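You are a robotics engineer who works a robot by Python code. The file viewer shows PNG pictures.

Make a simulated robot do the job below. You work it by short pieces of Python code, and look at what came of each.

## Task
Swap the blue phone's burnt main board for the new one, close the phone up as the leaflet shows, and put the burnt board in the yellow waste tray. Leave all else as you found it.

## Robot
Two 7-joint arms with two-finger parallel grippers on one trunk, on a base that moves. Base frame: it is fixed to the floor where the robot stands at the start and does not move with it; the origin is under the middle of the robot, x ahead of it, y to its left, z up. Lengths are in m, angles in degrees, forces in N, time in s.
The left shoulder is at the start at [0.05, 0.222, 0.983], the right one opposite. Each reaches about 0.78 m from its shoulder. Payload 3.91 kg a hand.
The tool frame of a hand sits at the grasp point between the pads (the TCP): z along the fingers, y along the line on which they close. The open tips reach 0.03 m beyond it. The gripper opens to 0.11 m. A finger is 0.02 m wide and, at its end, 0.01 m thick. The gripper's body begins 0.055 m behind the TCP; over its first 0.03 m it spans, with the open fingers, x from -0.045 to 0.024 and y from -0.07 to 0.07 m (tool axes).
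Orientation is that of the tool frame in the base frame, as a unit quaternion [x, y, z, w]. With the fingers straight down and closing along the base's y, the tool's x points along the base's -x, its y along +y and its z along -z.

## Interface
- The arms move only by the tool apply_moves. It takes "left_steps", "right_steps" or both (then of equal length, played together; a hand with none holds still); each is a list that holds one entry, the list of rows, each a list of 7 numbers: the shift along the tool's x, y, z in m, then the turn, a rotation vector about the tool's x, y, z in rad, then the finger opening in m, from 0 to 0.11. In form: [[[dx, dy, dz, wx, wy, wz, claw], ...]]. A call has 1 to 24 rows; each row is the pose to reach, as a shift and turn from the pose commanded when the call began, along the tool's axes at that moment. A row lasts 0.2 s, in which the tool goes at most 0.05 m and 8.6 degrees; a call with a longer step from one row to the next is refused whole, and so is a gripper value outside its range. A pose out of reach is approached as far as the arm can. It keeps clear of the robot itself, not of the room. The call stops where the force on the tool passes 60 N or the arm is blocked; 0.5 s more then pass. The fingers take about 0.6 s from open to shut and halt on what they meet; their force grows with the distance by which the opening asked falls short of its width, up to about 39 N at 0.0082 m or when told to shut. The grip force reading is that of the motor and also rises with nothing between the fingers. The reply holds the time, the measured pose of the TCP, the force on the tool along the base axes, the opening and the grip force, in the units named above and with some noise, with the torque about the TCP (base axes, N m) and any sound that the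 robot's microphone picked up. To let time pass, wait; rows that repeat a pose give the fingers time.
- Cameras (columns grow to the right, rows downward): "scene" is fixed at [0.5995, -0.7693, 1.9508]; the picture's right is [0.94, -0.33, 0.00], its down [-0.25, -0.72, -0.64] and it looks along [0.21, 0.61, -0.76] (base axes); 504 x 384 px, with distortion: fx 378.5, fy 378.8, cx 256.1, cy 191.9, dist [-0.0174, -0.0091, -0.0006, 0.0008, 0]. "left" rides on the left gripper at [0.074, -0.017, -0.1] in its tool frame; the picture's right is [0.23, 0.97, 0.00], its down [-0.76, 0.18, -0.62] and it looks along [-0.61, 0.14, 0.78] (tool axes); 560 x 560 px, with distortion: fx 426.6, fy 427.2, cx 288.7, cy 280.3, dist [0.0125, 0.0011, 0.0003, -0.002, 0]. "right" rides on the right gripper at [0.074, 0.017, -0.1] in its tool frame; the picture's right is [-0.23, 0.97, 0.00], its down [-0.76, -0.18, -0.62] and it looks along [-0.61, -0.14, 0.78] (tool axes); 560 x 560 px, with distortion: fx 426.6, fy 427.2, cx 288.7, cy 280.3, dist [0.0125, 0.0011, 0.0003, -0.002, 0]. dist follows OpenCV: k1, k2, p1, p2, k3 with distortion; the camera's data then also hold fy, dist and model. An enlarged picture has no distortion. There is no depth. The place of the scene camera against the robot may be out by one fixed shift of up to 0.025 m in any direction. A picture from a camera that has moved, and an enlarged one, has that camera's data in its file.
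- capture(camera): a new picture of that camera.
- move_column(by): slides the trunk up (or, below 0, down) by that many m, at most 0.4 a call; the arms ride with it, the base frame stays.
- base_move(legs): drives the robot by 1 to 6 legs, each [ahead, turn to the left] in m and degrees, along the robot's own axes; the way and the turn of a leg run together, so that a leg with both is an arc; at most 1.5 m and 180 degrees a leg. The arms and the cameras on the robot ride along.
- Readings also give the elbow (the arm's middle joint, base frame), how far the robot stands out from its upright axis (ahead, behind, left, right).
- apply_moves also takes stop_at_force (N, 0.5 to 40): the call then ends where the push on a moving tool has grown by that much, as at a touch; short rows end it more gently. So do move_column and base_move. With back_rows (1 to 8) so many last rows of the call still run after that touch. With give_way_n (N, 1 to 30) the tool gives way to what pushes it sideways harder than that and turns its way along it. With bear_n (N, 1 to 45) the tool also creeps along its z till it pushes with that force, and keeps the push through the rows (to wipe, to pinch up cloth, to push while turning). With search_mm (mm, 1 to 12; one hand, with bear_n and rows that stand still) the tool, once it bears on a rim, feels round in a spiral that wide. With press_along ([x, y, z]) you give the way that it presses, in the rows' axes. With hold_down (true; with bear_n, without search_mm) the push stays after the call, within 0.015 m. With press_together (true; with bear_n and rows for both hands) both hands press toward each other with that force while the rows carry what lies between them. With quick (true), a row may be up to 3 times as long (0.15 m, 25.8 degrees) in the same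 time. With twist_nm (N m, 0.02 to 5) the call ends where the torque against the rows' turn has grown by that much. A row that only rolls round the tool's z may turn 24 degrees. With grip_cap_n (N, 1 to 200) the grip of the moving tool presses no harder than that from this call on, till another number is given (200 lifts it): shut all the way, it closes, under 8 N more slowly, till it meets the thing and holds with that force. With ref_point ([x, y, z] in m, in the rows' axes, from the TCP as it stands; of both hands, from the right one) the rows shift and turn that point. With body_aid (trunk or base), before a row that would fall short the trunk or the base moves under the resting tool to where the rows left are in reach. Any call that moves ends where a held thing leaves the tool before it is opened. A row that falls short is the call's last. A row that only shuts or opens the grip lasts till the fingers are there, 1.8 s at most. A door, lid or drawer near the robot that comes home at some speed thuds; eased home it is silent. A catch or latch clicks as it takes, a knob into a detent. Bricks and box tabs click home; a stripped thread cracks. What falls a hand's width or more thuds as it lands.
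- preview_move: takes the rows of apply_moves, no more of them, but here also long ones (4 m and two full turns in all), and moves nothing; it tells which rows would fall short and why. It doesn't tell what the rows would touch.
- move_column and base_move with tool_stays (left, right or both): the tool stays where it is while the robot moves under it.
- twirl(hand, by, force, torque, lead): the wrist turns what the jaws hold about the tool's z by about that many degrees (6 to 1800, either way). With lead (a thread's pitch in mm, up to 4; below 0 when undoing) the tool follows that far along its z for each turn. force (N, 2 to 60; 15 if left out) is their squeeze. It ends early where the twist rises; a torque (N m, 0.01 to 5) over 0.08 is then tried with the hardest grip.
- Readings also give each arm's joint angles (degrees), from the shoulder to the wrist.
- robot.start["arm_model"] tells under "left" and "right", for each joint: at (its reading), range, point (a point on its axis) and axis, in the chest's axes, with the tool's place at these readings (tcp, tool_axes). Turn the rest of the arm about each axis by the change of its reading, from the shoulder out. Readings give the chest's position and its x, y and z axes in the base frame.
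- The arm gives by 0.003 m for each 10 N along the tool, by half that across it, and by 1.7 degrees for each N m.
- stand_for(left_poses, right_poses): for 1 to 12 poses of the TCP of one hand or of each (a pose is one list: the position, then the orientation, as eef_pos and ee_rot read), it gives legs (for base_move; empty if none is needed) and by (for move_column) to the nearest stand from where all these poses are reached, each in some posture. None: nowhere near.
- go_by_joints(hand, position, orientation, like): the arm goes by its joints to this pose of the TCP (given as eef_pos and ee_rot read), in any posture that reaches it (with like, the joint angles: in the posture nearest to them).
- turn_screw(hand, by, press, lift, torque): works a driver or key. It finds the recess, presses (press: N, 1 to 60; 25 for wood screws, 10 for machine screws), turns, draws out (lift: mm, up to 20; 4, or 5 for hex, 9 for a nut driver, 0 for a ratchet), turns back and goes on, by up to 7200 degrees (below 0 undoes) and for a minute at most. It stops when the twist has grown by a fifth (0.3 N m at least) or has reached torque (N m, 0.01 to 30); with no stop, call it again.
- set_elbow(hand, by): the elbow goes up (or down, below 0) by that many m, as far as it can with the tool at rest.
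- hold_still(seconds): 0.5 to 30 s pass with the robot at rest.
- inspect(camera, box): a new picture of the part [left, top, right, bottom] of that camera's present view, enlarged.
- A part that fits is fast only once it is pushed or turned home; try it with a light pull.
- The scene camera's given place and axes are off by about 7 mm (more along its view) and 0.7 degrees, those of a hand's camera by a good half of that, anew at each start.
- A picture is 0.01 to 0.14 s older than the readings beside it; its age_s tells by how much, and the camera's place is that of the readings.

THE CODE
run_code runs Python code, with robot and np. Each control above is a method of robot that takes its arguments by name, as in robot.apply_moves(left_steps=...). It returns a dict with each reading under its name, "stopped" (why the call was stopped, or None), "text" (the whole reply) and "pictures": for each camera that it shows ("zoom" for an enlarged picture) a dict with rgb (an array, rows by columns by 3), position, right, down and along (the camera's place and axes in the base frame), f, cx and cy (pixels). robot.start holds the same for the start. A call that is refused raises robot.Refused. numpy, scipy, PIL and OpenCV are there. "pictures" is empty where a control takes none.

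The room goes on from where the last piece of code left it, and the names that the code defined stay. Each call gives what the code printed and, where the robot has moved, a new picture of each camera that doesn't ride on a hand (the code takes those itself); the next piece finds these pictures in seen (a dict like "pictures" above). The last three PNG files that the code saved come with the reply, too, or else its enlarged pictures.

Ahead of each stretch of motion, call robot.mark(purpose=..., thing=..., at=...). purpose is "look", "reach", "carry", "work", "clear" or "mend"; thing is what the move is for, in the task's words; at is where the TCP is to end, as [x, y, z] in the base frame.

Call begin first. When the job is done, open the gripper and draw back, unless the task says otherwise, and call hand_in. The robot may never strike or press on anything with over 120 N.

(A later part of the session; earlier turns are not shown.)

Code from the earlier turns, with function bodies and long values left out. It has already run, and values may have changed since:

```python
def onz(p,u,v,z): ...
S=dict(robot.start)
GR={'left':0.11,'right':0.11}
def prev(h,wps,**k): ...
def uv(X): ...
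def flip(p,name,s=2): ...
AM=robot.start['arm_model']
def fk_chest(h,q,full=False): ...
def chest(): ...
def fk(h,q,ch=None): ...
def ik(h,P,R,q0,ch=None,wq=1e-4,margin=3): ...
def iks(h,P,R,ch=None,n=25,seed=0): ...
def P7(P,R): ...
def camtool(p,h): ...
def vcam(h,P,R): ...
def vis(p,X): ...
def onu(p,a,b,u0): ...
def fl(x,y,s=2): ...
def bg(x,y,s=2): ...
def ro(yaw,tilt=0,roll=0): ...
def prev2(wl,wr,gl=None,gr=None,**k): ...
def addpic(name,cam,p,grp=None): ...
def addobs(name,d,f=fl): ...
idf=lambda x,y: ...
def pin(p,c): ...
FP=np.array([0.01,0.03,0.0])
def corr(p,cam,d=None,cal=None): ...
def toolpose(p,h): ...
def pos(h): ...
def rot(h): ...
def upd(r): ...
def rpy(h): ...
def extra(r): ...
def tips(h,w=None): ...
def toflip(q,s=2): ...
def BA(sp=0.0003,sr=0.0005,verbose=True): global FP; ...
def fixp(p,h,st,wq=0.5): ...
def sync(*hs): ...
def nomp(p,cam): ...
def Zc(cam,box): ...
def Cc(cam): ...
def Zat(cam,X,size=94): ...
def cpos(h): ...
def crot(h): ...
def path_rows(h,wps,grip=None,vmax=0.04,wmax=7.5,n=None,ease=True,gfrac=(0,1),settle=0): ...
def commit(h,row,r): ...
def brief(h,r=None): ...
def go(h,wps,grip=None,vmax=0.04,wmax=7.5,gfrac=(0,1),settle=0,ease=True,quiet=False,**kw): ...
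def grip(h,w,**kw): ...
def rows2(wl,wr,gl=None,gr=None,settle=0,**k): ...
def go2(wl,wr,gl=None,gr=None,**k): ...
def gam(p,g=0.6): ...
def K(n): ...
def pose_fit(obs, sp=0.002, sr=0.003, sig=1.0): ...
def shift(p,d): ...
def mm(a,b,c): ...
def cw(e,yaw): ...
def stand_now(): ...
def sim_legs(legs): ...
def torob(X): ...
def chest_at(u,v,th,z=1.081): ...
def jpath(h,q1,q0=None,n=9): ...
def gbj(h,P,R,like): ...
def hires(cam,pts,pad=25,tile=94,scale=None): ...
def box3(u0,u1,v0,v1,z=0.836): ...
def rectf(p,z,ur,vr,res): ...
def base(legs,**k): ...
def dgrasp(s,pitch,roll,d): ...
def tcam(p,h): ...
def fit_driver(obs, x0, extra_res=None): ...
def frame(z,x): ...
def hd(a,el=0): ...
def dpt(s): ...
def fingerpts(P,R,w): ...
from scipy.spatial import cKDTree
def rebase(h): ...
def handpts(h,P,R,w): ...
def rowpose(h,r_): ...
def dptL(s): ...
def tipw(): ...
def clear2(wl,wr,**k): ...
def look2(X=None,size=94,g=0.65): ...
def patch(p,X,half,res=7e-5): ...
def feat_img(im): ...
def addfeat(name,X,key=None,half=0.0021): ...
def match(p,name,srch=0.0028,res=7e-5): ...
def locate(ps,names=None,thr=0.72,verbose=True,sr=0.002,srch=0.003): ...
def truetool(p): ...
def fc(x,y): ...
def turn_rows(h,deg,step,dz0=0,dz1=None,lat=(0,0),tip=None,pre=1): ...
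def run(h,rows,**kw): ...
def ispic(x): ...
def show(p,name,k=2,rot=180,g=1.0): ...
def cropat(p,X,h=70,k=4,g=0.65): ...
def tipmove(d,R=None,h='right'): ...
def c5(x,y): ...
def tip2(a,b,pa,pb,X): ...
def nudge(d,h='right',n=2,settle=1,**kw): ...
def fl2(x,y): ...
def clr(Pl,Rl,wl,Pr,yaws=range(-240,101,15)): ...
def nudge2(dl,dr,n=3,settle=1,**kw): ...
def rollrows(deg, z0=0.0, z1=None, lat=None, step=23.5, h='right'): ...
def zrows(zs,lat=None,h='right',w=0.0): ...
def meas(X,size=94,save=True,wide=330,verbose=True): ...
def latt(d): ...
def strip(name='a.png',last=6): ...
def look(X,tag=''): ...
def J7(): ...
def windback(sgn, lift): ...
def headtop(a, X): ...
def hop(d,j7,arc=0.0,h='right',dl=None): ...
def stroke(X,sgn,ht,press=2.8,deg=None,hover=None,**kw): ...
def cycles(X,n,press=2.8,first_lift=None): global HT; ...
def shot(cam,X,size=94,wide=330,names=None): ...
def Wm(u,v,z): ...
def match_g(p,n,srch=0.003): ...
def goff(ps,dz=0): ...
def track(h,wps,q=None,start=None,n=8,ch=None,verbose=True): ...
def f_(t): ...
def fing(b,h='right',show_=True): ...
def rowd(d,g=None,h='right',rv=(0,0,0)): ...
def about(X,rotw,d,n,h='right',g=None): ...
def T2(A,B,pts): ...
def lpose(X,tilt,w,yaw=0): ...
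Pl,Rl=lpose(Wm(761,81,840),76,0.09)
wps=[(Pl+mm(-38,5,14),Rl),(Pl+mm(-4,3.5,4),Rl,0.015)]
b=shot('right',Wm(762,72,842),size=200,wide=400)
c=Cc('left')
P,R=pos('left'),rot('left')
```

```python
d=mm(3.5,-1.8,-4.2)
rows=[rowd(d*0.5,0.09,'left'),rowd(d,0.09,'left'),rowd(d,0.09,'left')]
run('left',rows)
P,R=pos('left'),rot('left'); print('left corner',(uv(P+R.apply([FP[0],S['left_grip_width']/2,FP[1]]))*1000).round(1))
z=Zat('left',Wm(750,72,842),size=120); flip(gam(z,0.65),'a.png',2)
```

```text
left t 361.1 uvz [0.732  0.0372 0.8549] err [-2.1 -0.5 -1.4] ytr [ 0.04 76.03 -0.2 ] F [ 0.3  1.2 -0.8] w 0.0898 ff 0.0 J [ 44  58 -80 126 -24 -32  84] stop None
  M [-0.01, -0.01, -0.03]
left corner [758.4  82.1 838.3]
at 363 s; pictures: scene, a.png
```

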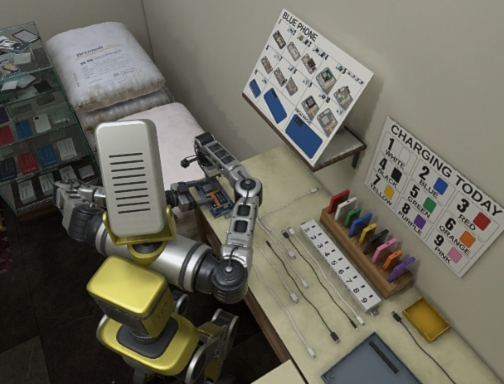

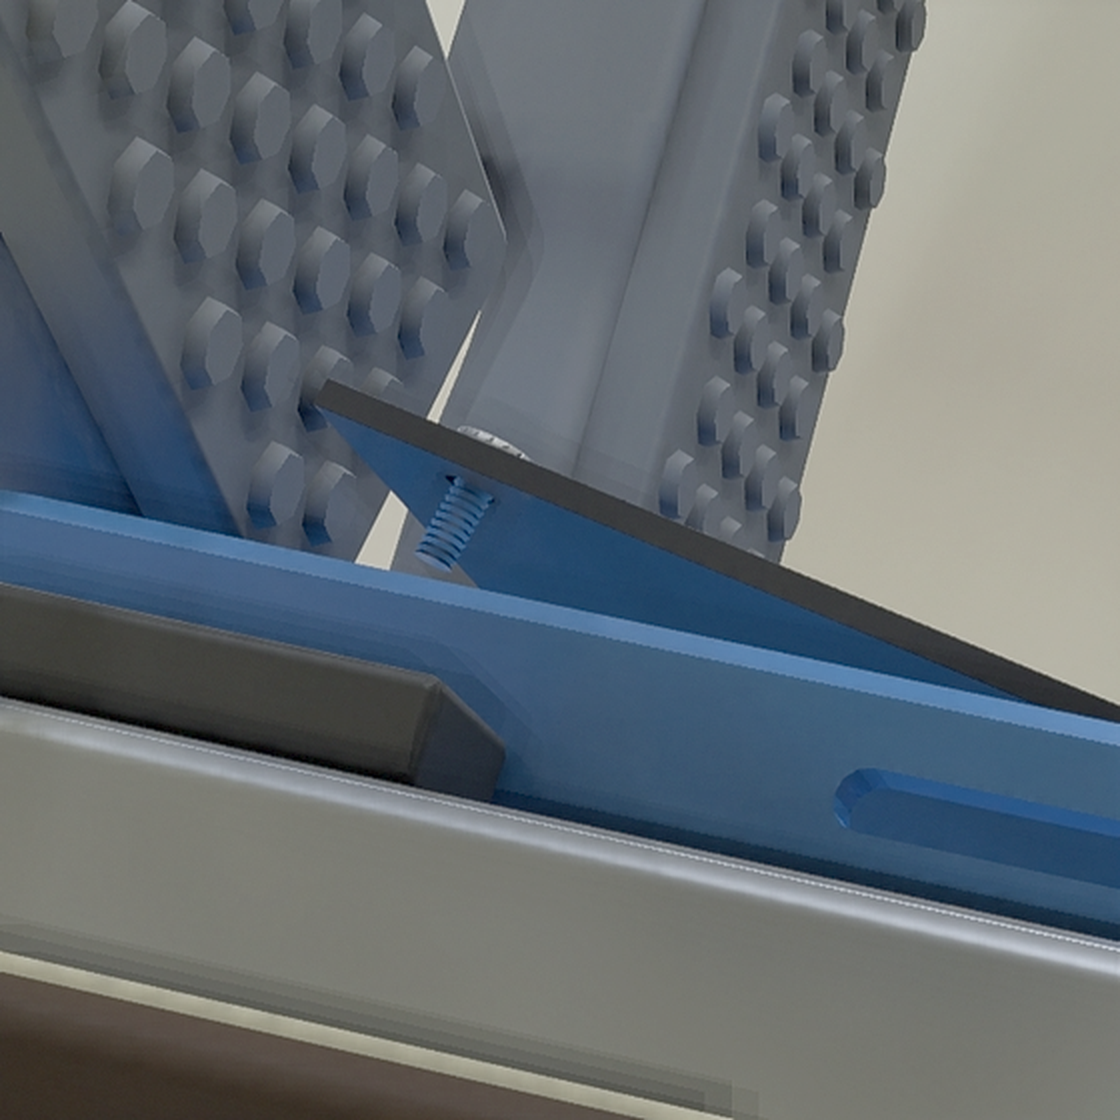

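```python
d=mm(2.0,0,2.2)
run('left',[rowd(d*0.5,0.09,'left'),rowd(d,0.09,'left'),rowd(d,0.09,'left')])
P,R=pos('left'),rot('left'); cz=(uv(P+R.apply([FP[0],S['left_grip_width']/2,FP[1]]))*1000); print('left corner',cz.round(1))
if 839.2<cz[2]<841.8:
    run('left',[rowd(np.zeros(3),0.074,'left')]*4,grip_cap_n=1.5); brief('right')
z=Zat('left',Wm(750,72,842),size=120); flip(gam(z,0.65),'a.png',2)
b=shot('right',Wm(762,62,842),size=220,wide=400); flip(gam(b[0],0.65),'b.png',2)
```

```text
left t 365.6 uvz [0.7352 0.0362 0.8579] err [-1.  -1.5 -0.6] ytr [ 0.05 76.09 -0.16] F [-0.1  0.2  0.9] w 0.0898 ff 0.3 J [ 45  57 -80 126 -24 -32  84] stop None
  M [0.01, 0.02, 0.01]
left corner [761.5  81.1 841.3]
left t 368.5 uvz [0.7361 0.0394 0.8582] err [-0.1  1.7 -0.3] ytr [ 0.31 76.11 -0.12] F [ 0.1  3.3 -0.3] w 0.0775 ff 1.8 J [ 45  57 -80 126 -24 -32  84] stop None
  > left_mean force: [-0.32, 1.48, -0.01]
  > right_mean force: [-1.6, 8.81, 1.49]
  M [0.07, 0.01, 0.06]
right t 368.5 uvz [0.7873 0.0614 0.8685] err [ 0.3  0.3 -0. ] ytr [ 0.    0.11 -3.56] F [-0.   8.2  1.7] w 0.037 ff 4.7 J [ 88 -11 -92  48 -90  91 -84] stop None
loc 9 d [ 0.78 -0.71 -0.43] [0.03 0.03 0.04] rms 0.007 []
at 373 s; pictures: scene, a.png, b.png
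```

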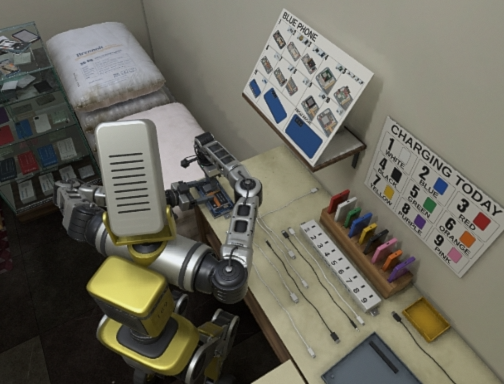

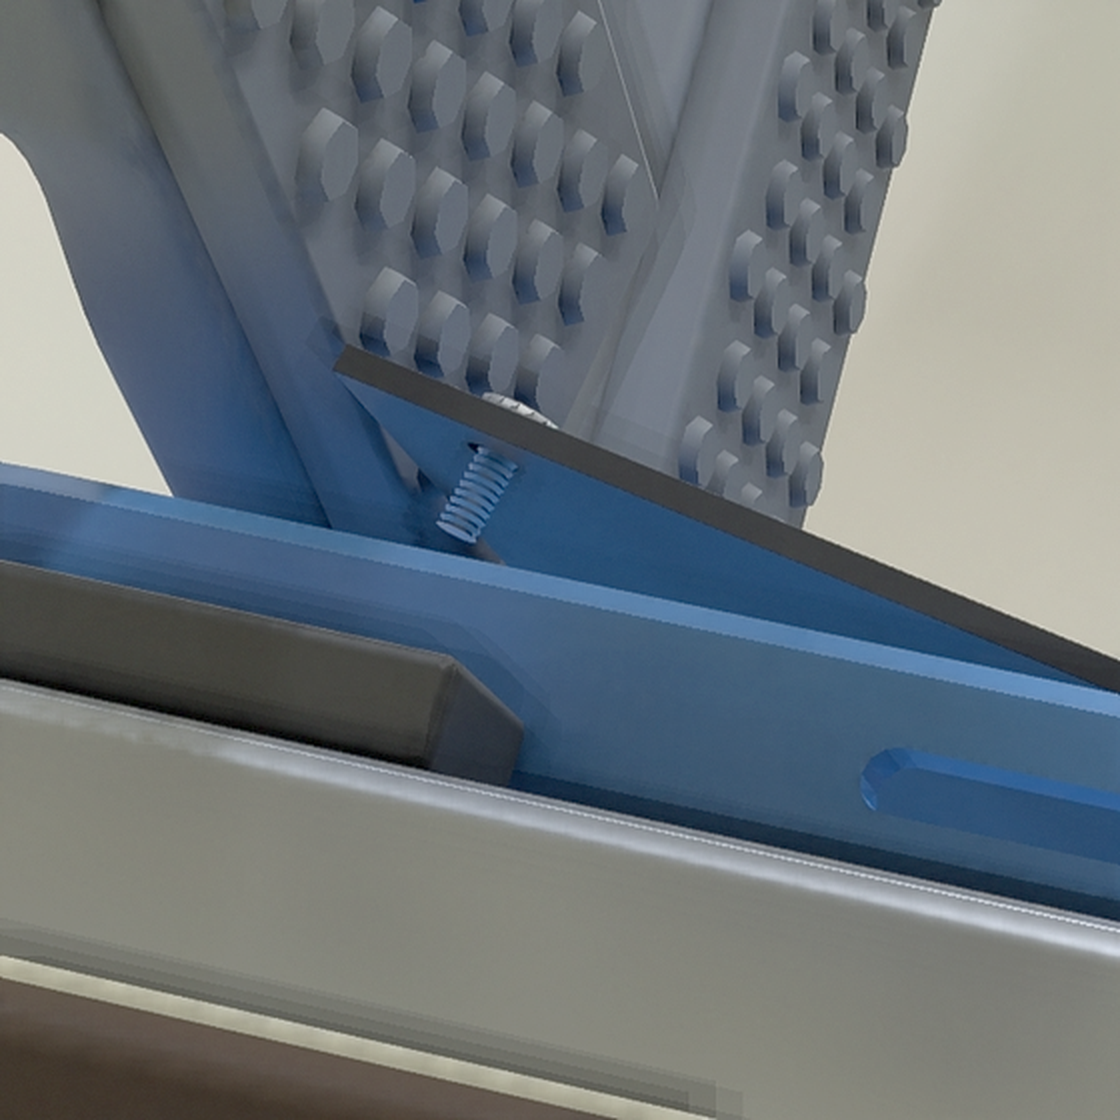

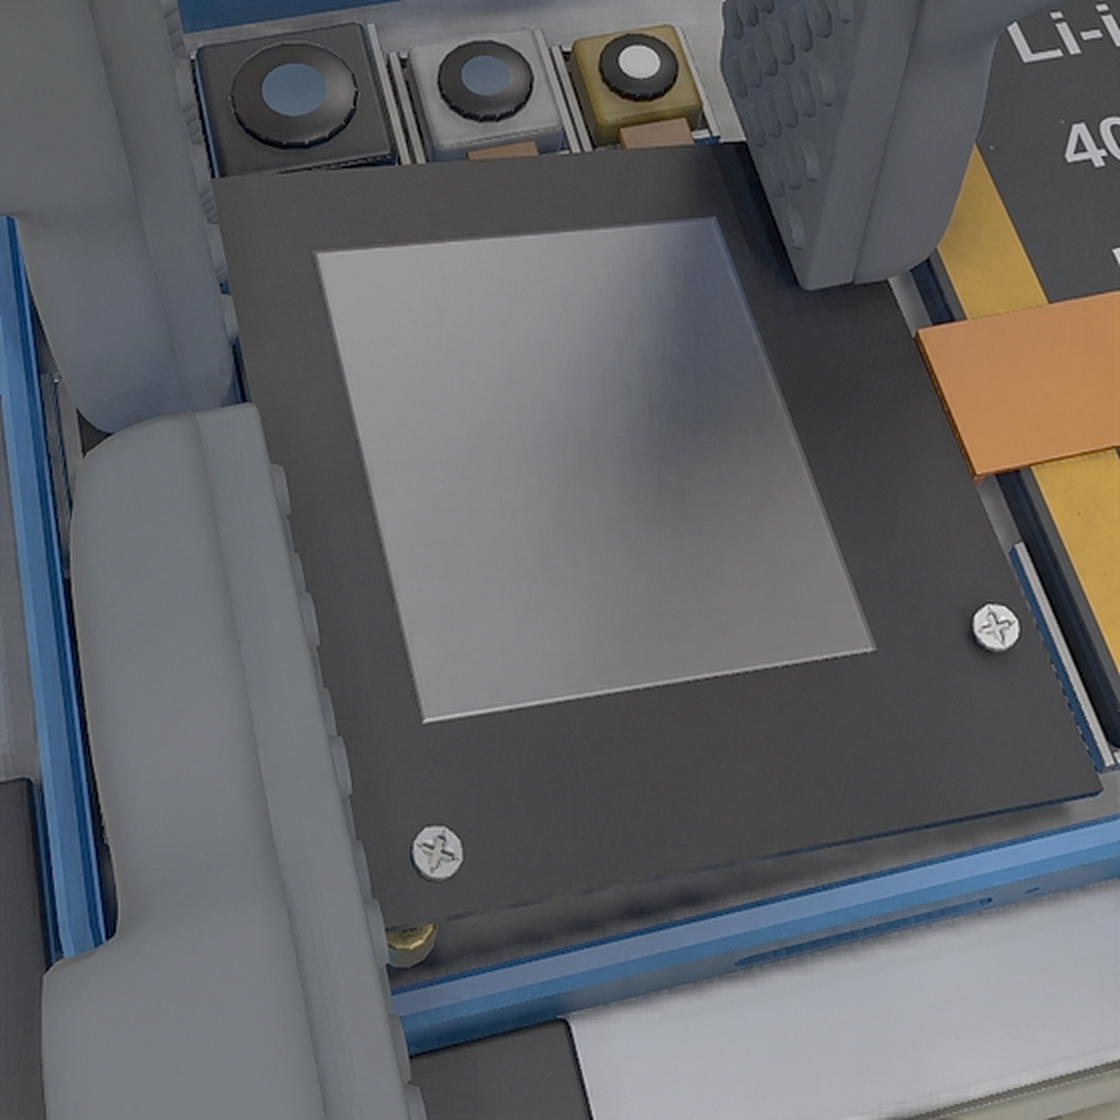

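```python
run('right',[rowd(np.zeros(3),g) for g in (0.0405,0.043,0.045,0.045)]); brief('left')
z=Zat('left',Wm(750,72,842),size=120); flip(gam(z,0.65),'a.png',2)
b=shot('right',Wm(768,56,842),size=260,wide=400); flip(gam(b[0],0.65),'b.png',2); fing(b[0])
```

```text
right t 377.1 uvz [0.7872 0.0611 0.8687] err [0.2 0.  0.2] ytr [ 0.03  0.02 -3.6 ] F [ 0.1 -1.7 -1. ] w 0.0444 ff 0.0 J [ 88 -11 -92  48 -90  91 -84] stop None
  > left_mean force: [-0.88, 3.49, 0.67]
  > right_mean force: [0.26, 0.21, 0.01]
  M [-0.04, -0.04, 0.01]
left t 377.1 uvz [0.7361 0.0392 0.8586] err [-0.1  1.5  0.1] ytr [ 0.23 76.09  0.14] F [ 0.   3.  -0.1] w 0.0776 ff 1.8 J [ 44  57 -80 126 -24 -32  84] stop None
loc 12 d [ 0.08 -0.62 -0.48] [0.   0.01 0.02] rms 0.019 []
pad corners [[777.62, 80.85, 837.34], [796.91, 80.86, 837.34], [777.66, 36.53, 840.12], [796.95, 36.55, 840.12]] mid [787.28  58.7  838.73]
at 377 s; pictures: scene, a.png, b.png
```

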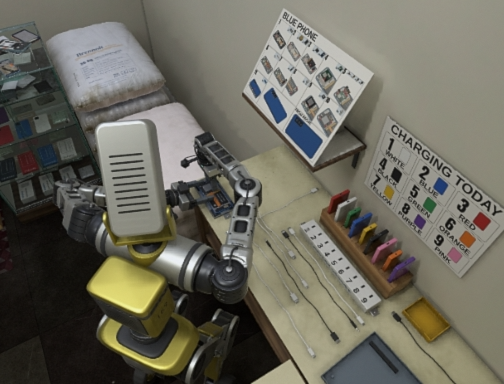

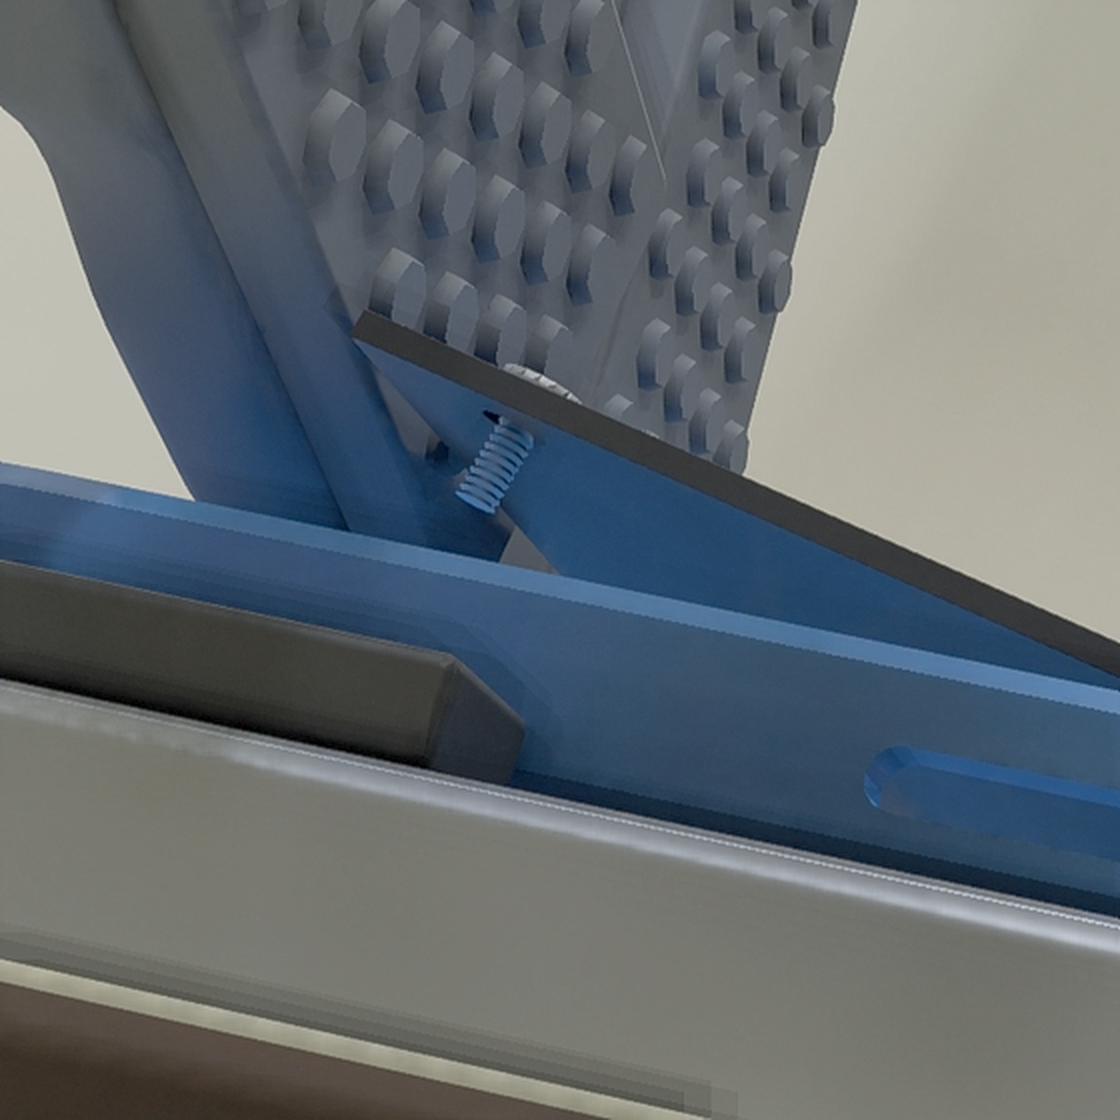

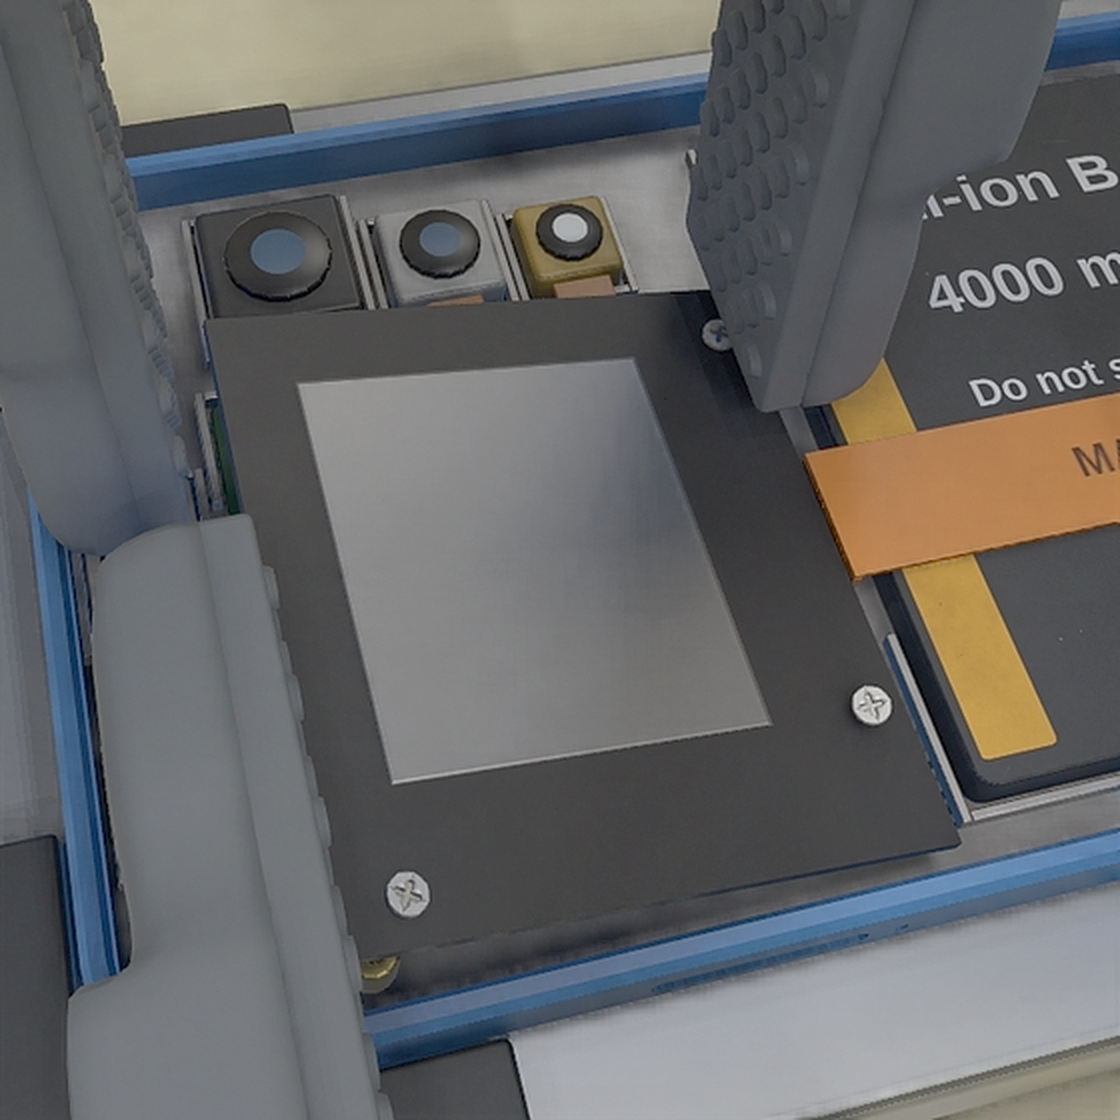

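```python
B=b[0]
for nm,p,z in(('++',(206,320),0.8452),('--',(958,846),0.8362),('+u edge',(700,290),0.8372),('-u edge',(420,943),0.8442),('scr1',(407,893),0.8454),('scr2',(871,704),0.8387)):
    print(nm,(uv(onz(B,*fl2(*p),z))*1000).round(1))
rebase('right'); GR['right']=0.045
p0=pos('right')
PU=Wm(767.5,62,875.5)
wps=[(p0+mm(0,0,12),ro(0,0,-2),0.012),(p0+mm(-1,0,32),ro(-15)),(Wm(774,61,903),ro(-70)),(Wm(767.5,61.5,893),ro(-90),0.02),(PU,ro(-90),0.012)]
clear2([(cpos('left'),None)],wps,gr=0.057,gfrac=(0.3,0.7)); prev('right',wps)
```

```text
++ [791.6  78.  845.2]
-- [743.3  32.2 836.2]
+u edge [791.9  35.6 837.2]
-u edge [742.9  71.7 844.2]
scr1 [745.7  72.  845.4]
scr2 [753.5  35.4 838.7]
[(0.01, 0.789), (0.011, 0.789), (0.016, 0.789), (0.019, 0.789), (0.022, 0.789), (0.02, 0.789), (0.019, 0.789), (0.018, 0.789), (0.017, 0.789), (0.015, 0.789), (0.012, 0.789), (0.007, 0.789), (0.003, 0.789), (0.003, 0.789), (0.003, 0.789)]
15 every row is in reach
at 377 s; pictures: scene
```

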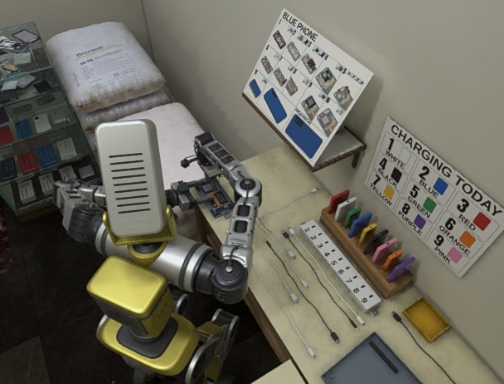

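```python
robot.mark(purpose='reach',thing='shield over the main board',at=[float(x) for x in Wm(767.5,62,868.9)])
go('right',wps,grip=0.057,gfrac=(0.3,0.7),settle=1,grip_cap_n=200); brief('left')
b=shot('right',Wm(768,56,842),size=260,wide=480); flip(gam(b[0],0.65),'b.png',2); fing(b[0])
z=Zat('left',Wm(750,62,845),size=160); flip(gam(z,0.65),'a.png',2)
```

```text
right t 380.5 uvz [0.7677 0.0588 0.8726] err [ 0.2 -3.2 -2.9] ytr [-90.04   0.77  -0.03] F [-0.5 -0.7 -0.2] w 0.0566 ff 0.1 J [ 89  -9 -92  56 -90  88  12] stop None
left t 380.5 uvz [0.7362 0.0392 0.8586] err [-0.   1.5  0.1] ytr [ 0.17 76.1   0.15] F [-0.   3.4  1. ] w 0.0775 ff 1.5 J [ 45  57 -80 126 -24 -32  84] stop None
loc 24 d [0.45 1.1  1.38] [-0.02  0.01 -0.06] rms 0.041 []
pad corners [[796.31, 69.05, 844.33], [796.28, 49.76, 844.59], [739.71, 69.15, 844.38], [739.68, 49.86, 844.64]] mid [768.    59.46 844.48]
at 381 s; pictures: scene, b.png, a.png
```

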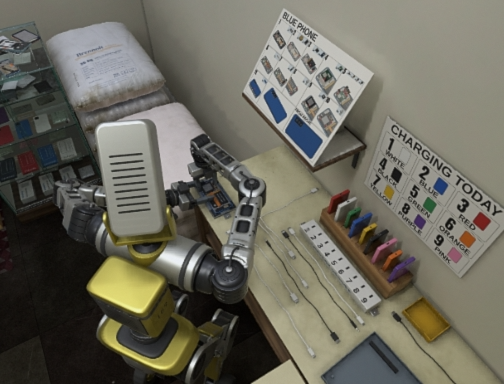

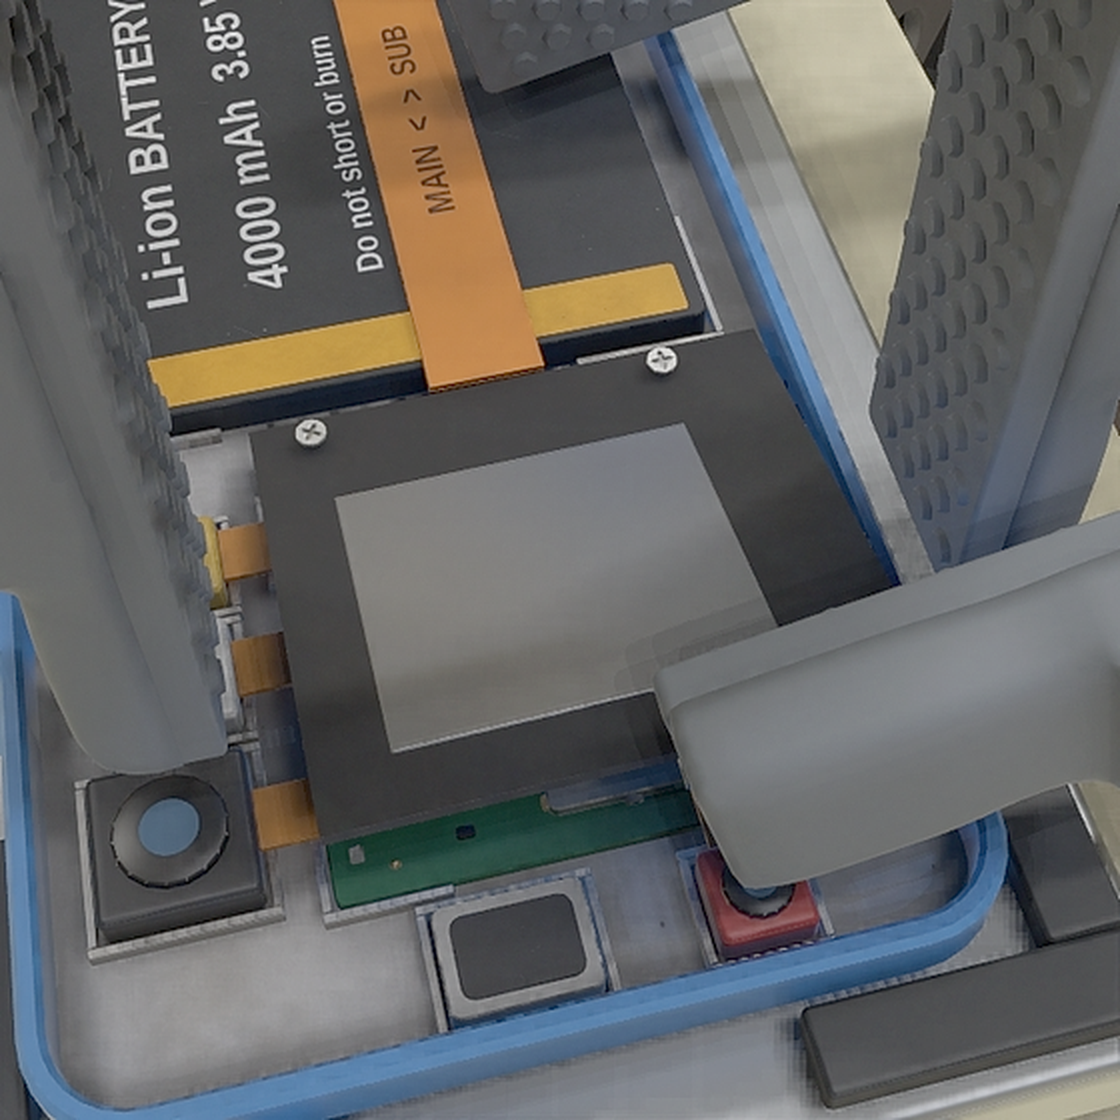

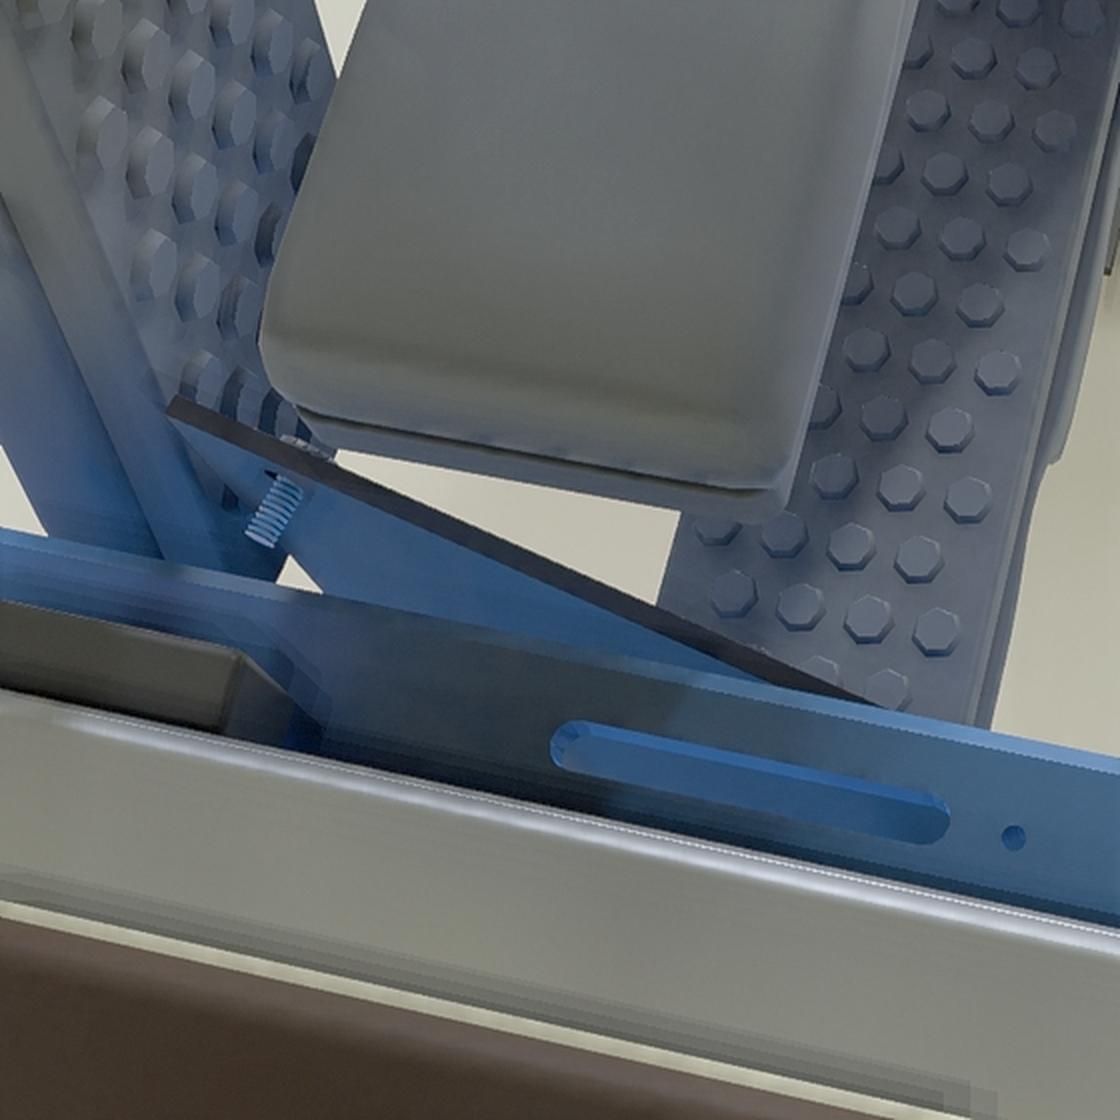

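```python
nudge(mm(-0.5,0,-4.3),n=3,settle=2,stop_at_force=4); brief('left')
b=shot('right',Wm(768,56,842),size=260,wide=480); flip(gam(b[0],0.65),'b.png',2); fing(b[0])
z=Zat('left',Wm(750,62,843),size=160); flip(gam(z,0.65),'a.png',2)
```

```text
right t 381.7 uvz [0.7674 0.0603 0.8691] err [ 0.4 -1.7 -2.1] ytr [-90.04   0.74   0.02] F [ 0.9  0.3 -0.3] w 0.0566 ff 0.2 J [ 88  -9 -92  56 -90  88  12] stop None
  > left_mean force: [-0.64, 3.7, 0.22]
  > right_mean force: [-0.15, 0.11, -0.13]
  M [-0.01, 0.0, -0.01]
left t 381.7 uvz [0.7362 0.0392 0.8586] err [-0.   1.5  0.1] ytr [ 0.19 76.1   0.13] F [0.3 3.8 1.5] w 0.0775 ff 2.0 J [ 45  57 -80 126 -24 -32  84] stop None
loc 24 d [ 0.06 -0.58  0.39] [-0.03  0.04  0.04] rms 0.046 []
pad corners [[795.77, 68.87, 839.87], [795.77, 49.58, 840.13], [739.17, 68.86, 839.89], [739.17, 49.57, 840.15]] mid [767.47  59.22 840.01]
at 382 s; pictures: scene, b.png, a.png
```

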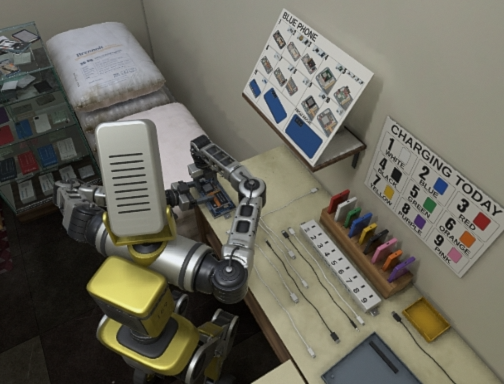

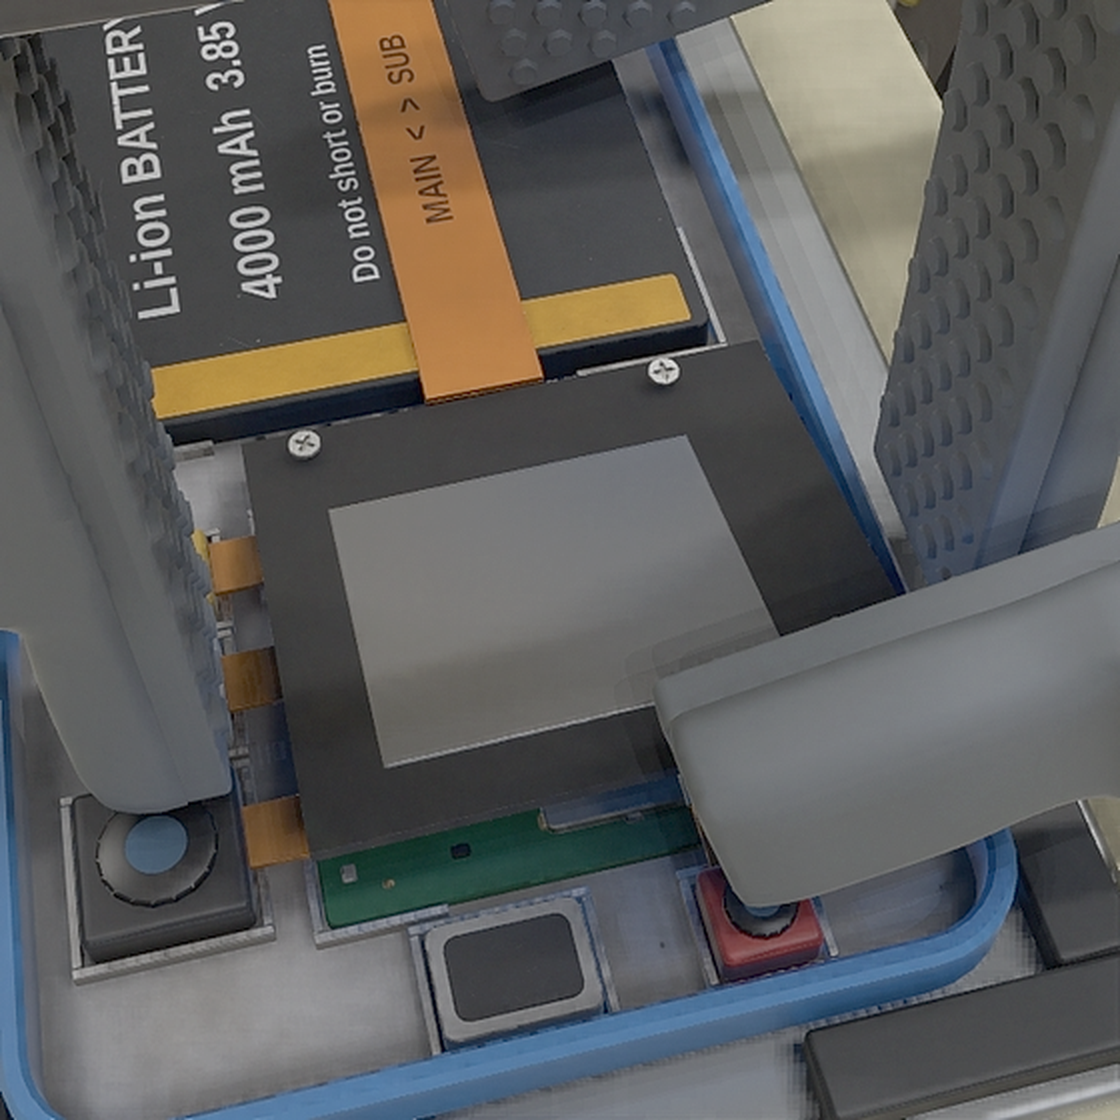

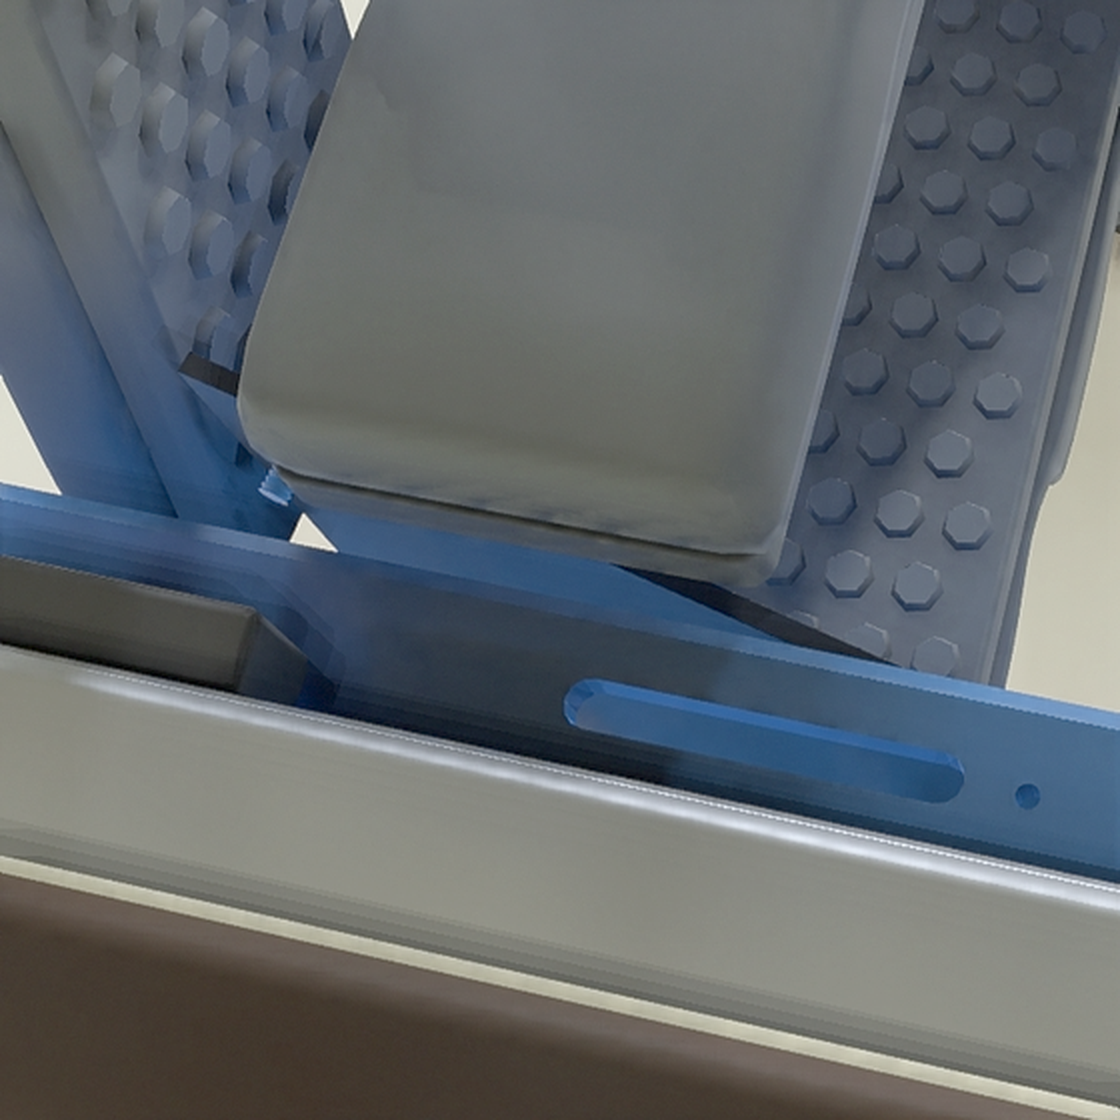

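```python
run('right',[rowd(np.zeros(3),g) for g in (0.0533,0.0499,0.0465,0.0465,0.0465)]); brief('left')
b=shot('right',Wm(768,56,842),size=260,wide=480); flip(gam(b[0],0.65),'b.png',2); fing(b[0])
z=Zat('left',Wm(750,62,843),size=160); flip(gam(z,0.65),'a.png',2)
```

```text
right t 382.9 uvz [0.7675 0.0601 0.8692] err [ 0.5 -1.9 -2. ] ytr [-89.96   0.8   -0.03] F [-0.6  1.5 -0.2] w 0.0485 ff 6.0 J [ 88  -9 -92  56 -90  88  12] stop None
  > left_mean force: [-0.3, 3.7, 0.55]
  > right_mean force: [-0.76, 0.31, 0.04]
  M [0.01, 0.06, 0.0]
left t 382.9 uvz [0.7363 0.0396 0.8586] err [0.2 1.9 0.1] ytr [ 0.21 76.11  0.18] F [1.1 4.7 1.6] w 0.0776 ff 1.9 J [ 45  57 -80 126 -24 -32  84] stop None
loc 16 d [0.15 0.07 0.25] [ 0.02  0.01 -0.1 ] rms 0.043 []
pad corners [[791.77, 69.5, 839.75], [791.74, 50.21, 840.01], [743.27, 69.55, 839.79], [743.24, 50.26, 840.05]] mid [767.5   59.88 839.9 ]
at 383 s; pictures: scene, b.png, a.png
```

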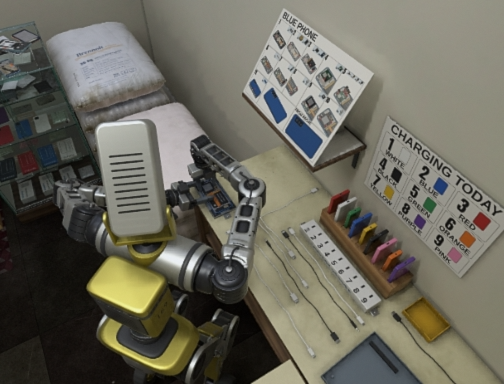

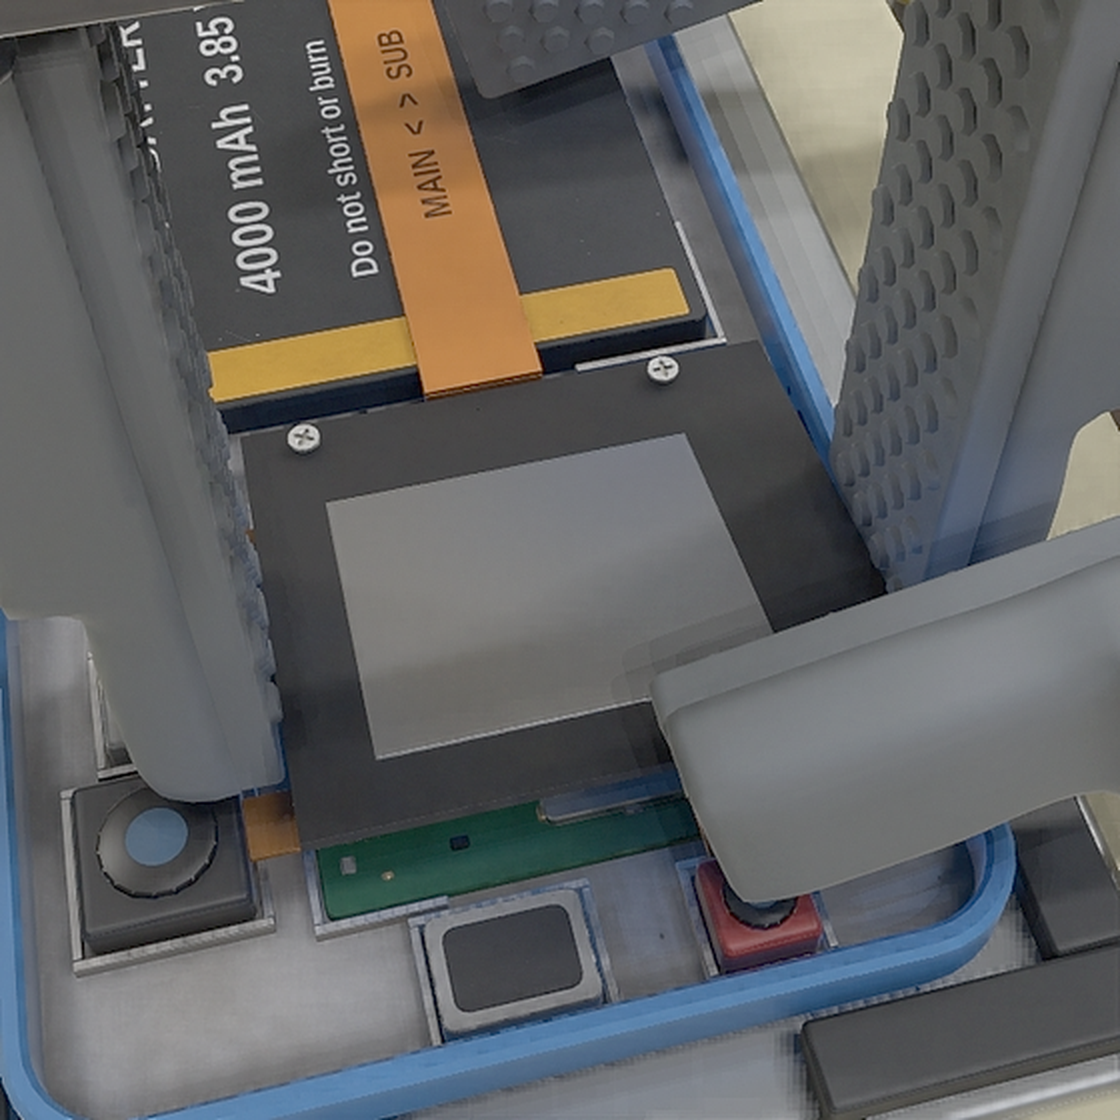

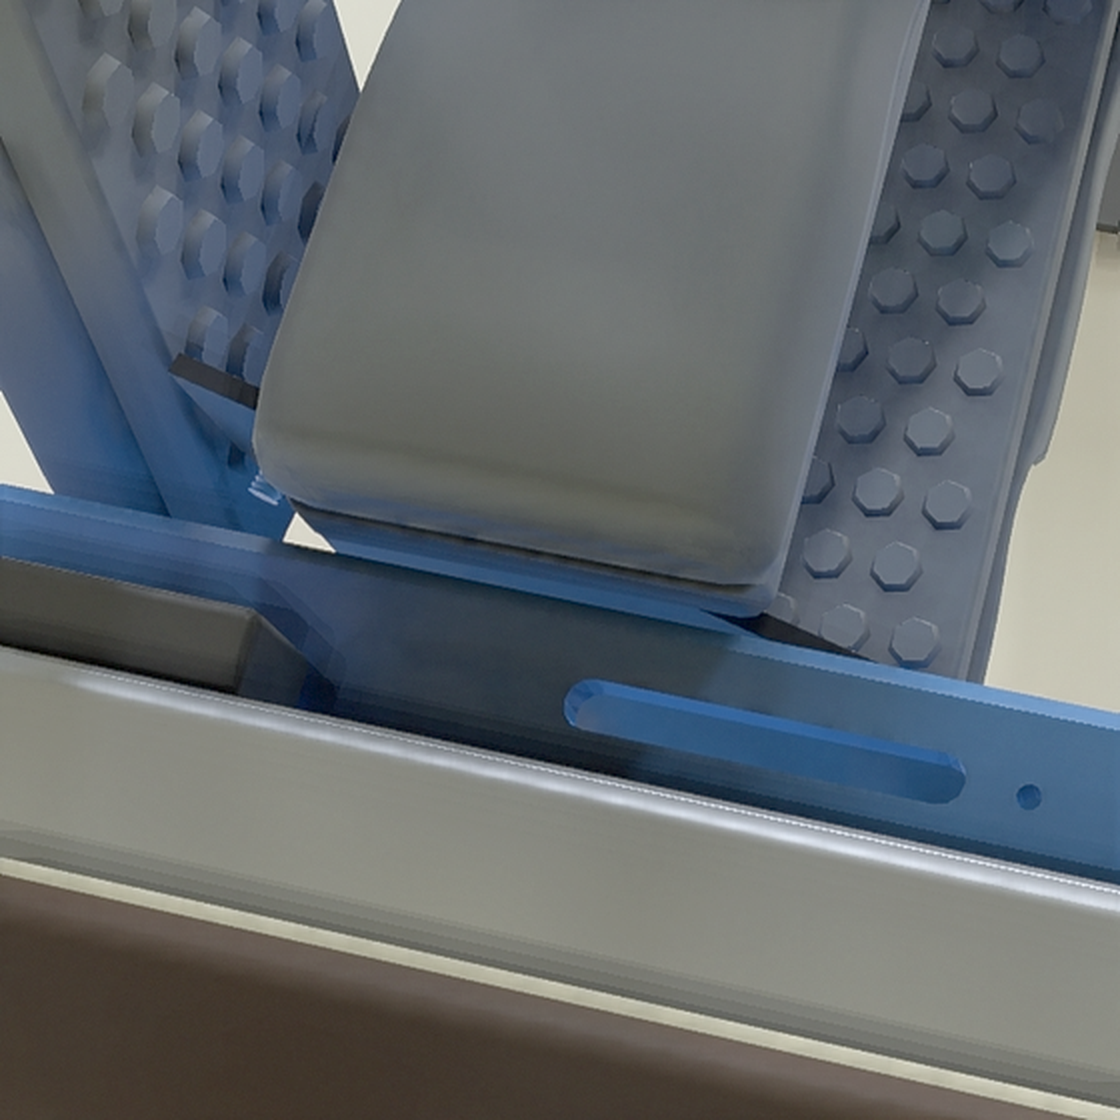

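```python
run('left',[rowd(np.zeros(3),g,'left') for g in (0.082,0.088,0.096,0.096)],grip_cap_n=200); brief('right')
robot.mark(purpose='carry',thing='shield with its three screws',at=[float(x) for x in Wm(767.5,60,885)])
nudge(mm(0,0.2,2.5),n=3,settle=2)
b=shot('right',Wm(768,56,842),size=260,wide=480); flip(gam(b[0],0.65),'b.png',2); fing(b[0])
z=Zat('left',Wm(750,55,843),size=180); flip(gam(z,0.65),'a.png',2)
```

```text
left t 384.7 uvz [0.7361 0.0396 0.8585] err [-0.   1.9 -0. ] ytr [ 0.2  76.3   0.18] F [-0.8  0.3 -0.3] w 0.0965 ff 0.1 J [ 44  57 -79 126 -24 -32  84] stop None
  > left_mean force: [0.17, 0.34, -0.14]
  > right_mean force: [-0.91, 1.54, 0.19]
  M [-0.01, -0.01, 0.0]
right t 384.7 uvz [0.7677 0.0601 0.8692] err [ 0.7 -1.9 -2. ] ytr [-90.03   0.75  -0.03] F [-0.9  3.4  0.1] w 0.0485 ff 5.6 J [ 88  -9 -92  56 -90  88  12] stop None
right t 385.8 uvz [0.7665 0.0604 0.8711] err [-0.5 -1.8 -2.6] ytr [-90.01   0.8   -0.07] F [-0.7  0.1 -1.9] w 0.0485 ff 6.0 J [ 88  -9 -92  56 -90  88  12] stop None
  > left_mean force: [-0.06, -0.53, 0.07]
  > right_mean force: [-0.39, 0.98, -1.4]
  M [0.09, 0.02, -0.01]
loc 16 d [ 1.14  1.5  -1.28] [-0.52 -0.06 -0.03] rms 0.048 []
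pad corners [[791.71, 69.99, 840.76], [791.69, 50.7, 841.2], [743.21, 70.03, 840.85], [743.19, 50.74, 841.29]] mid [767.45  60.36 841.02]
at 386 s; pictures: scene, b.png, a.png
```

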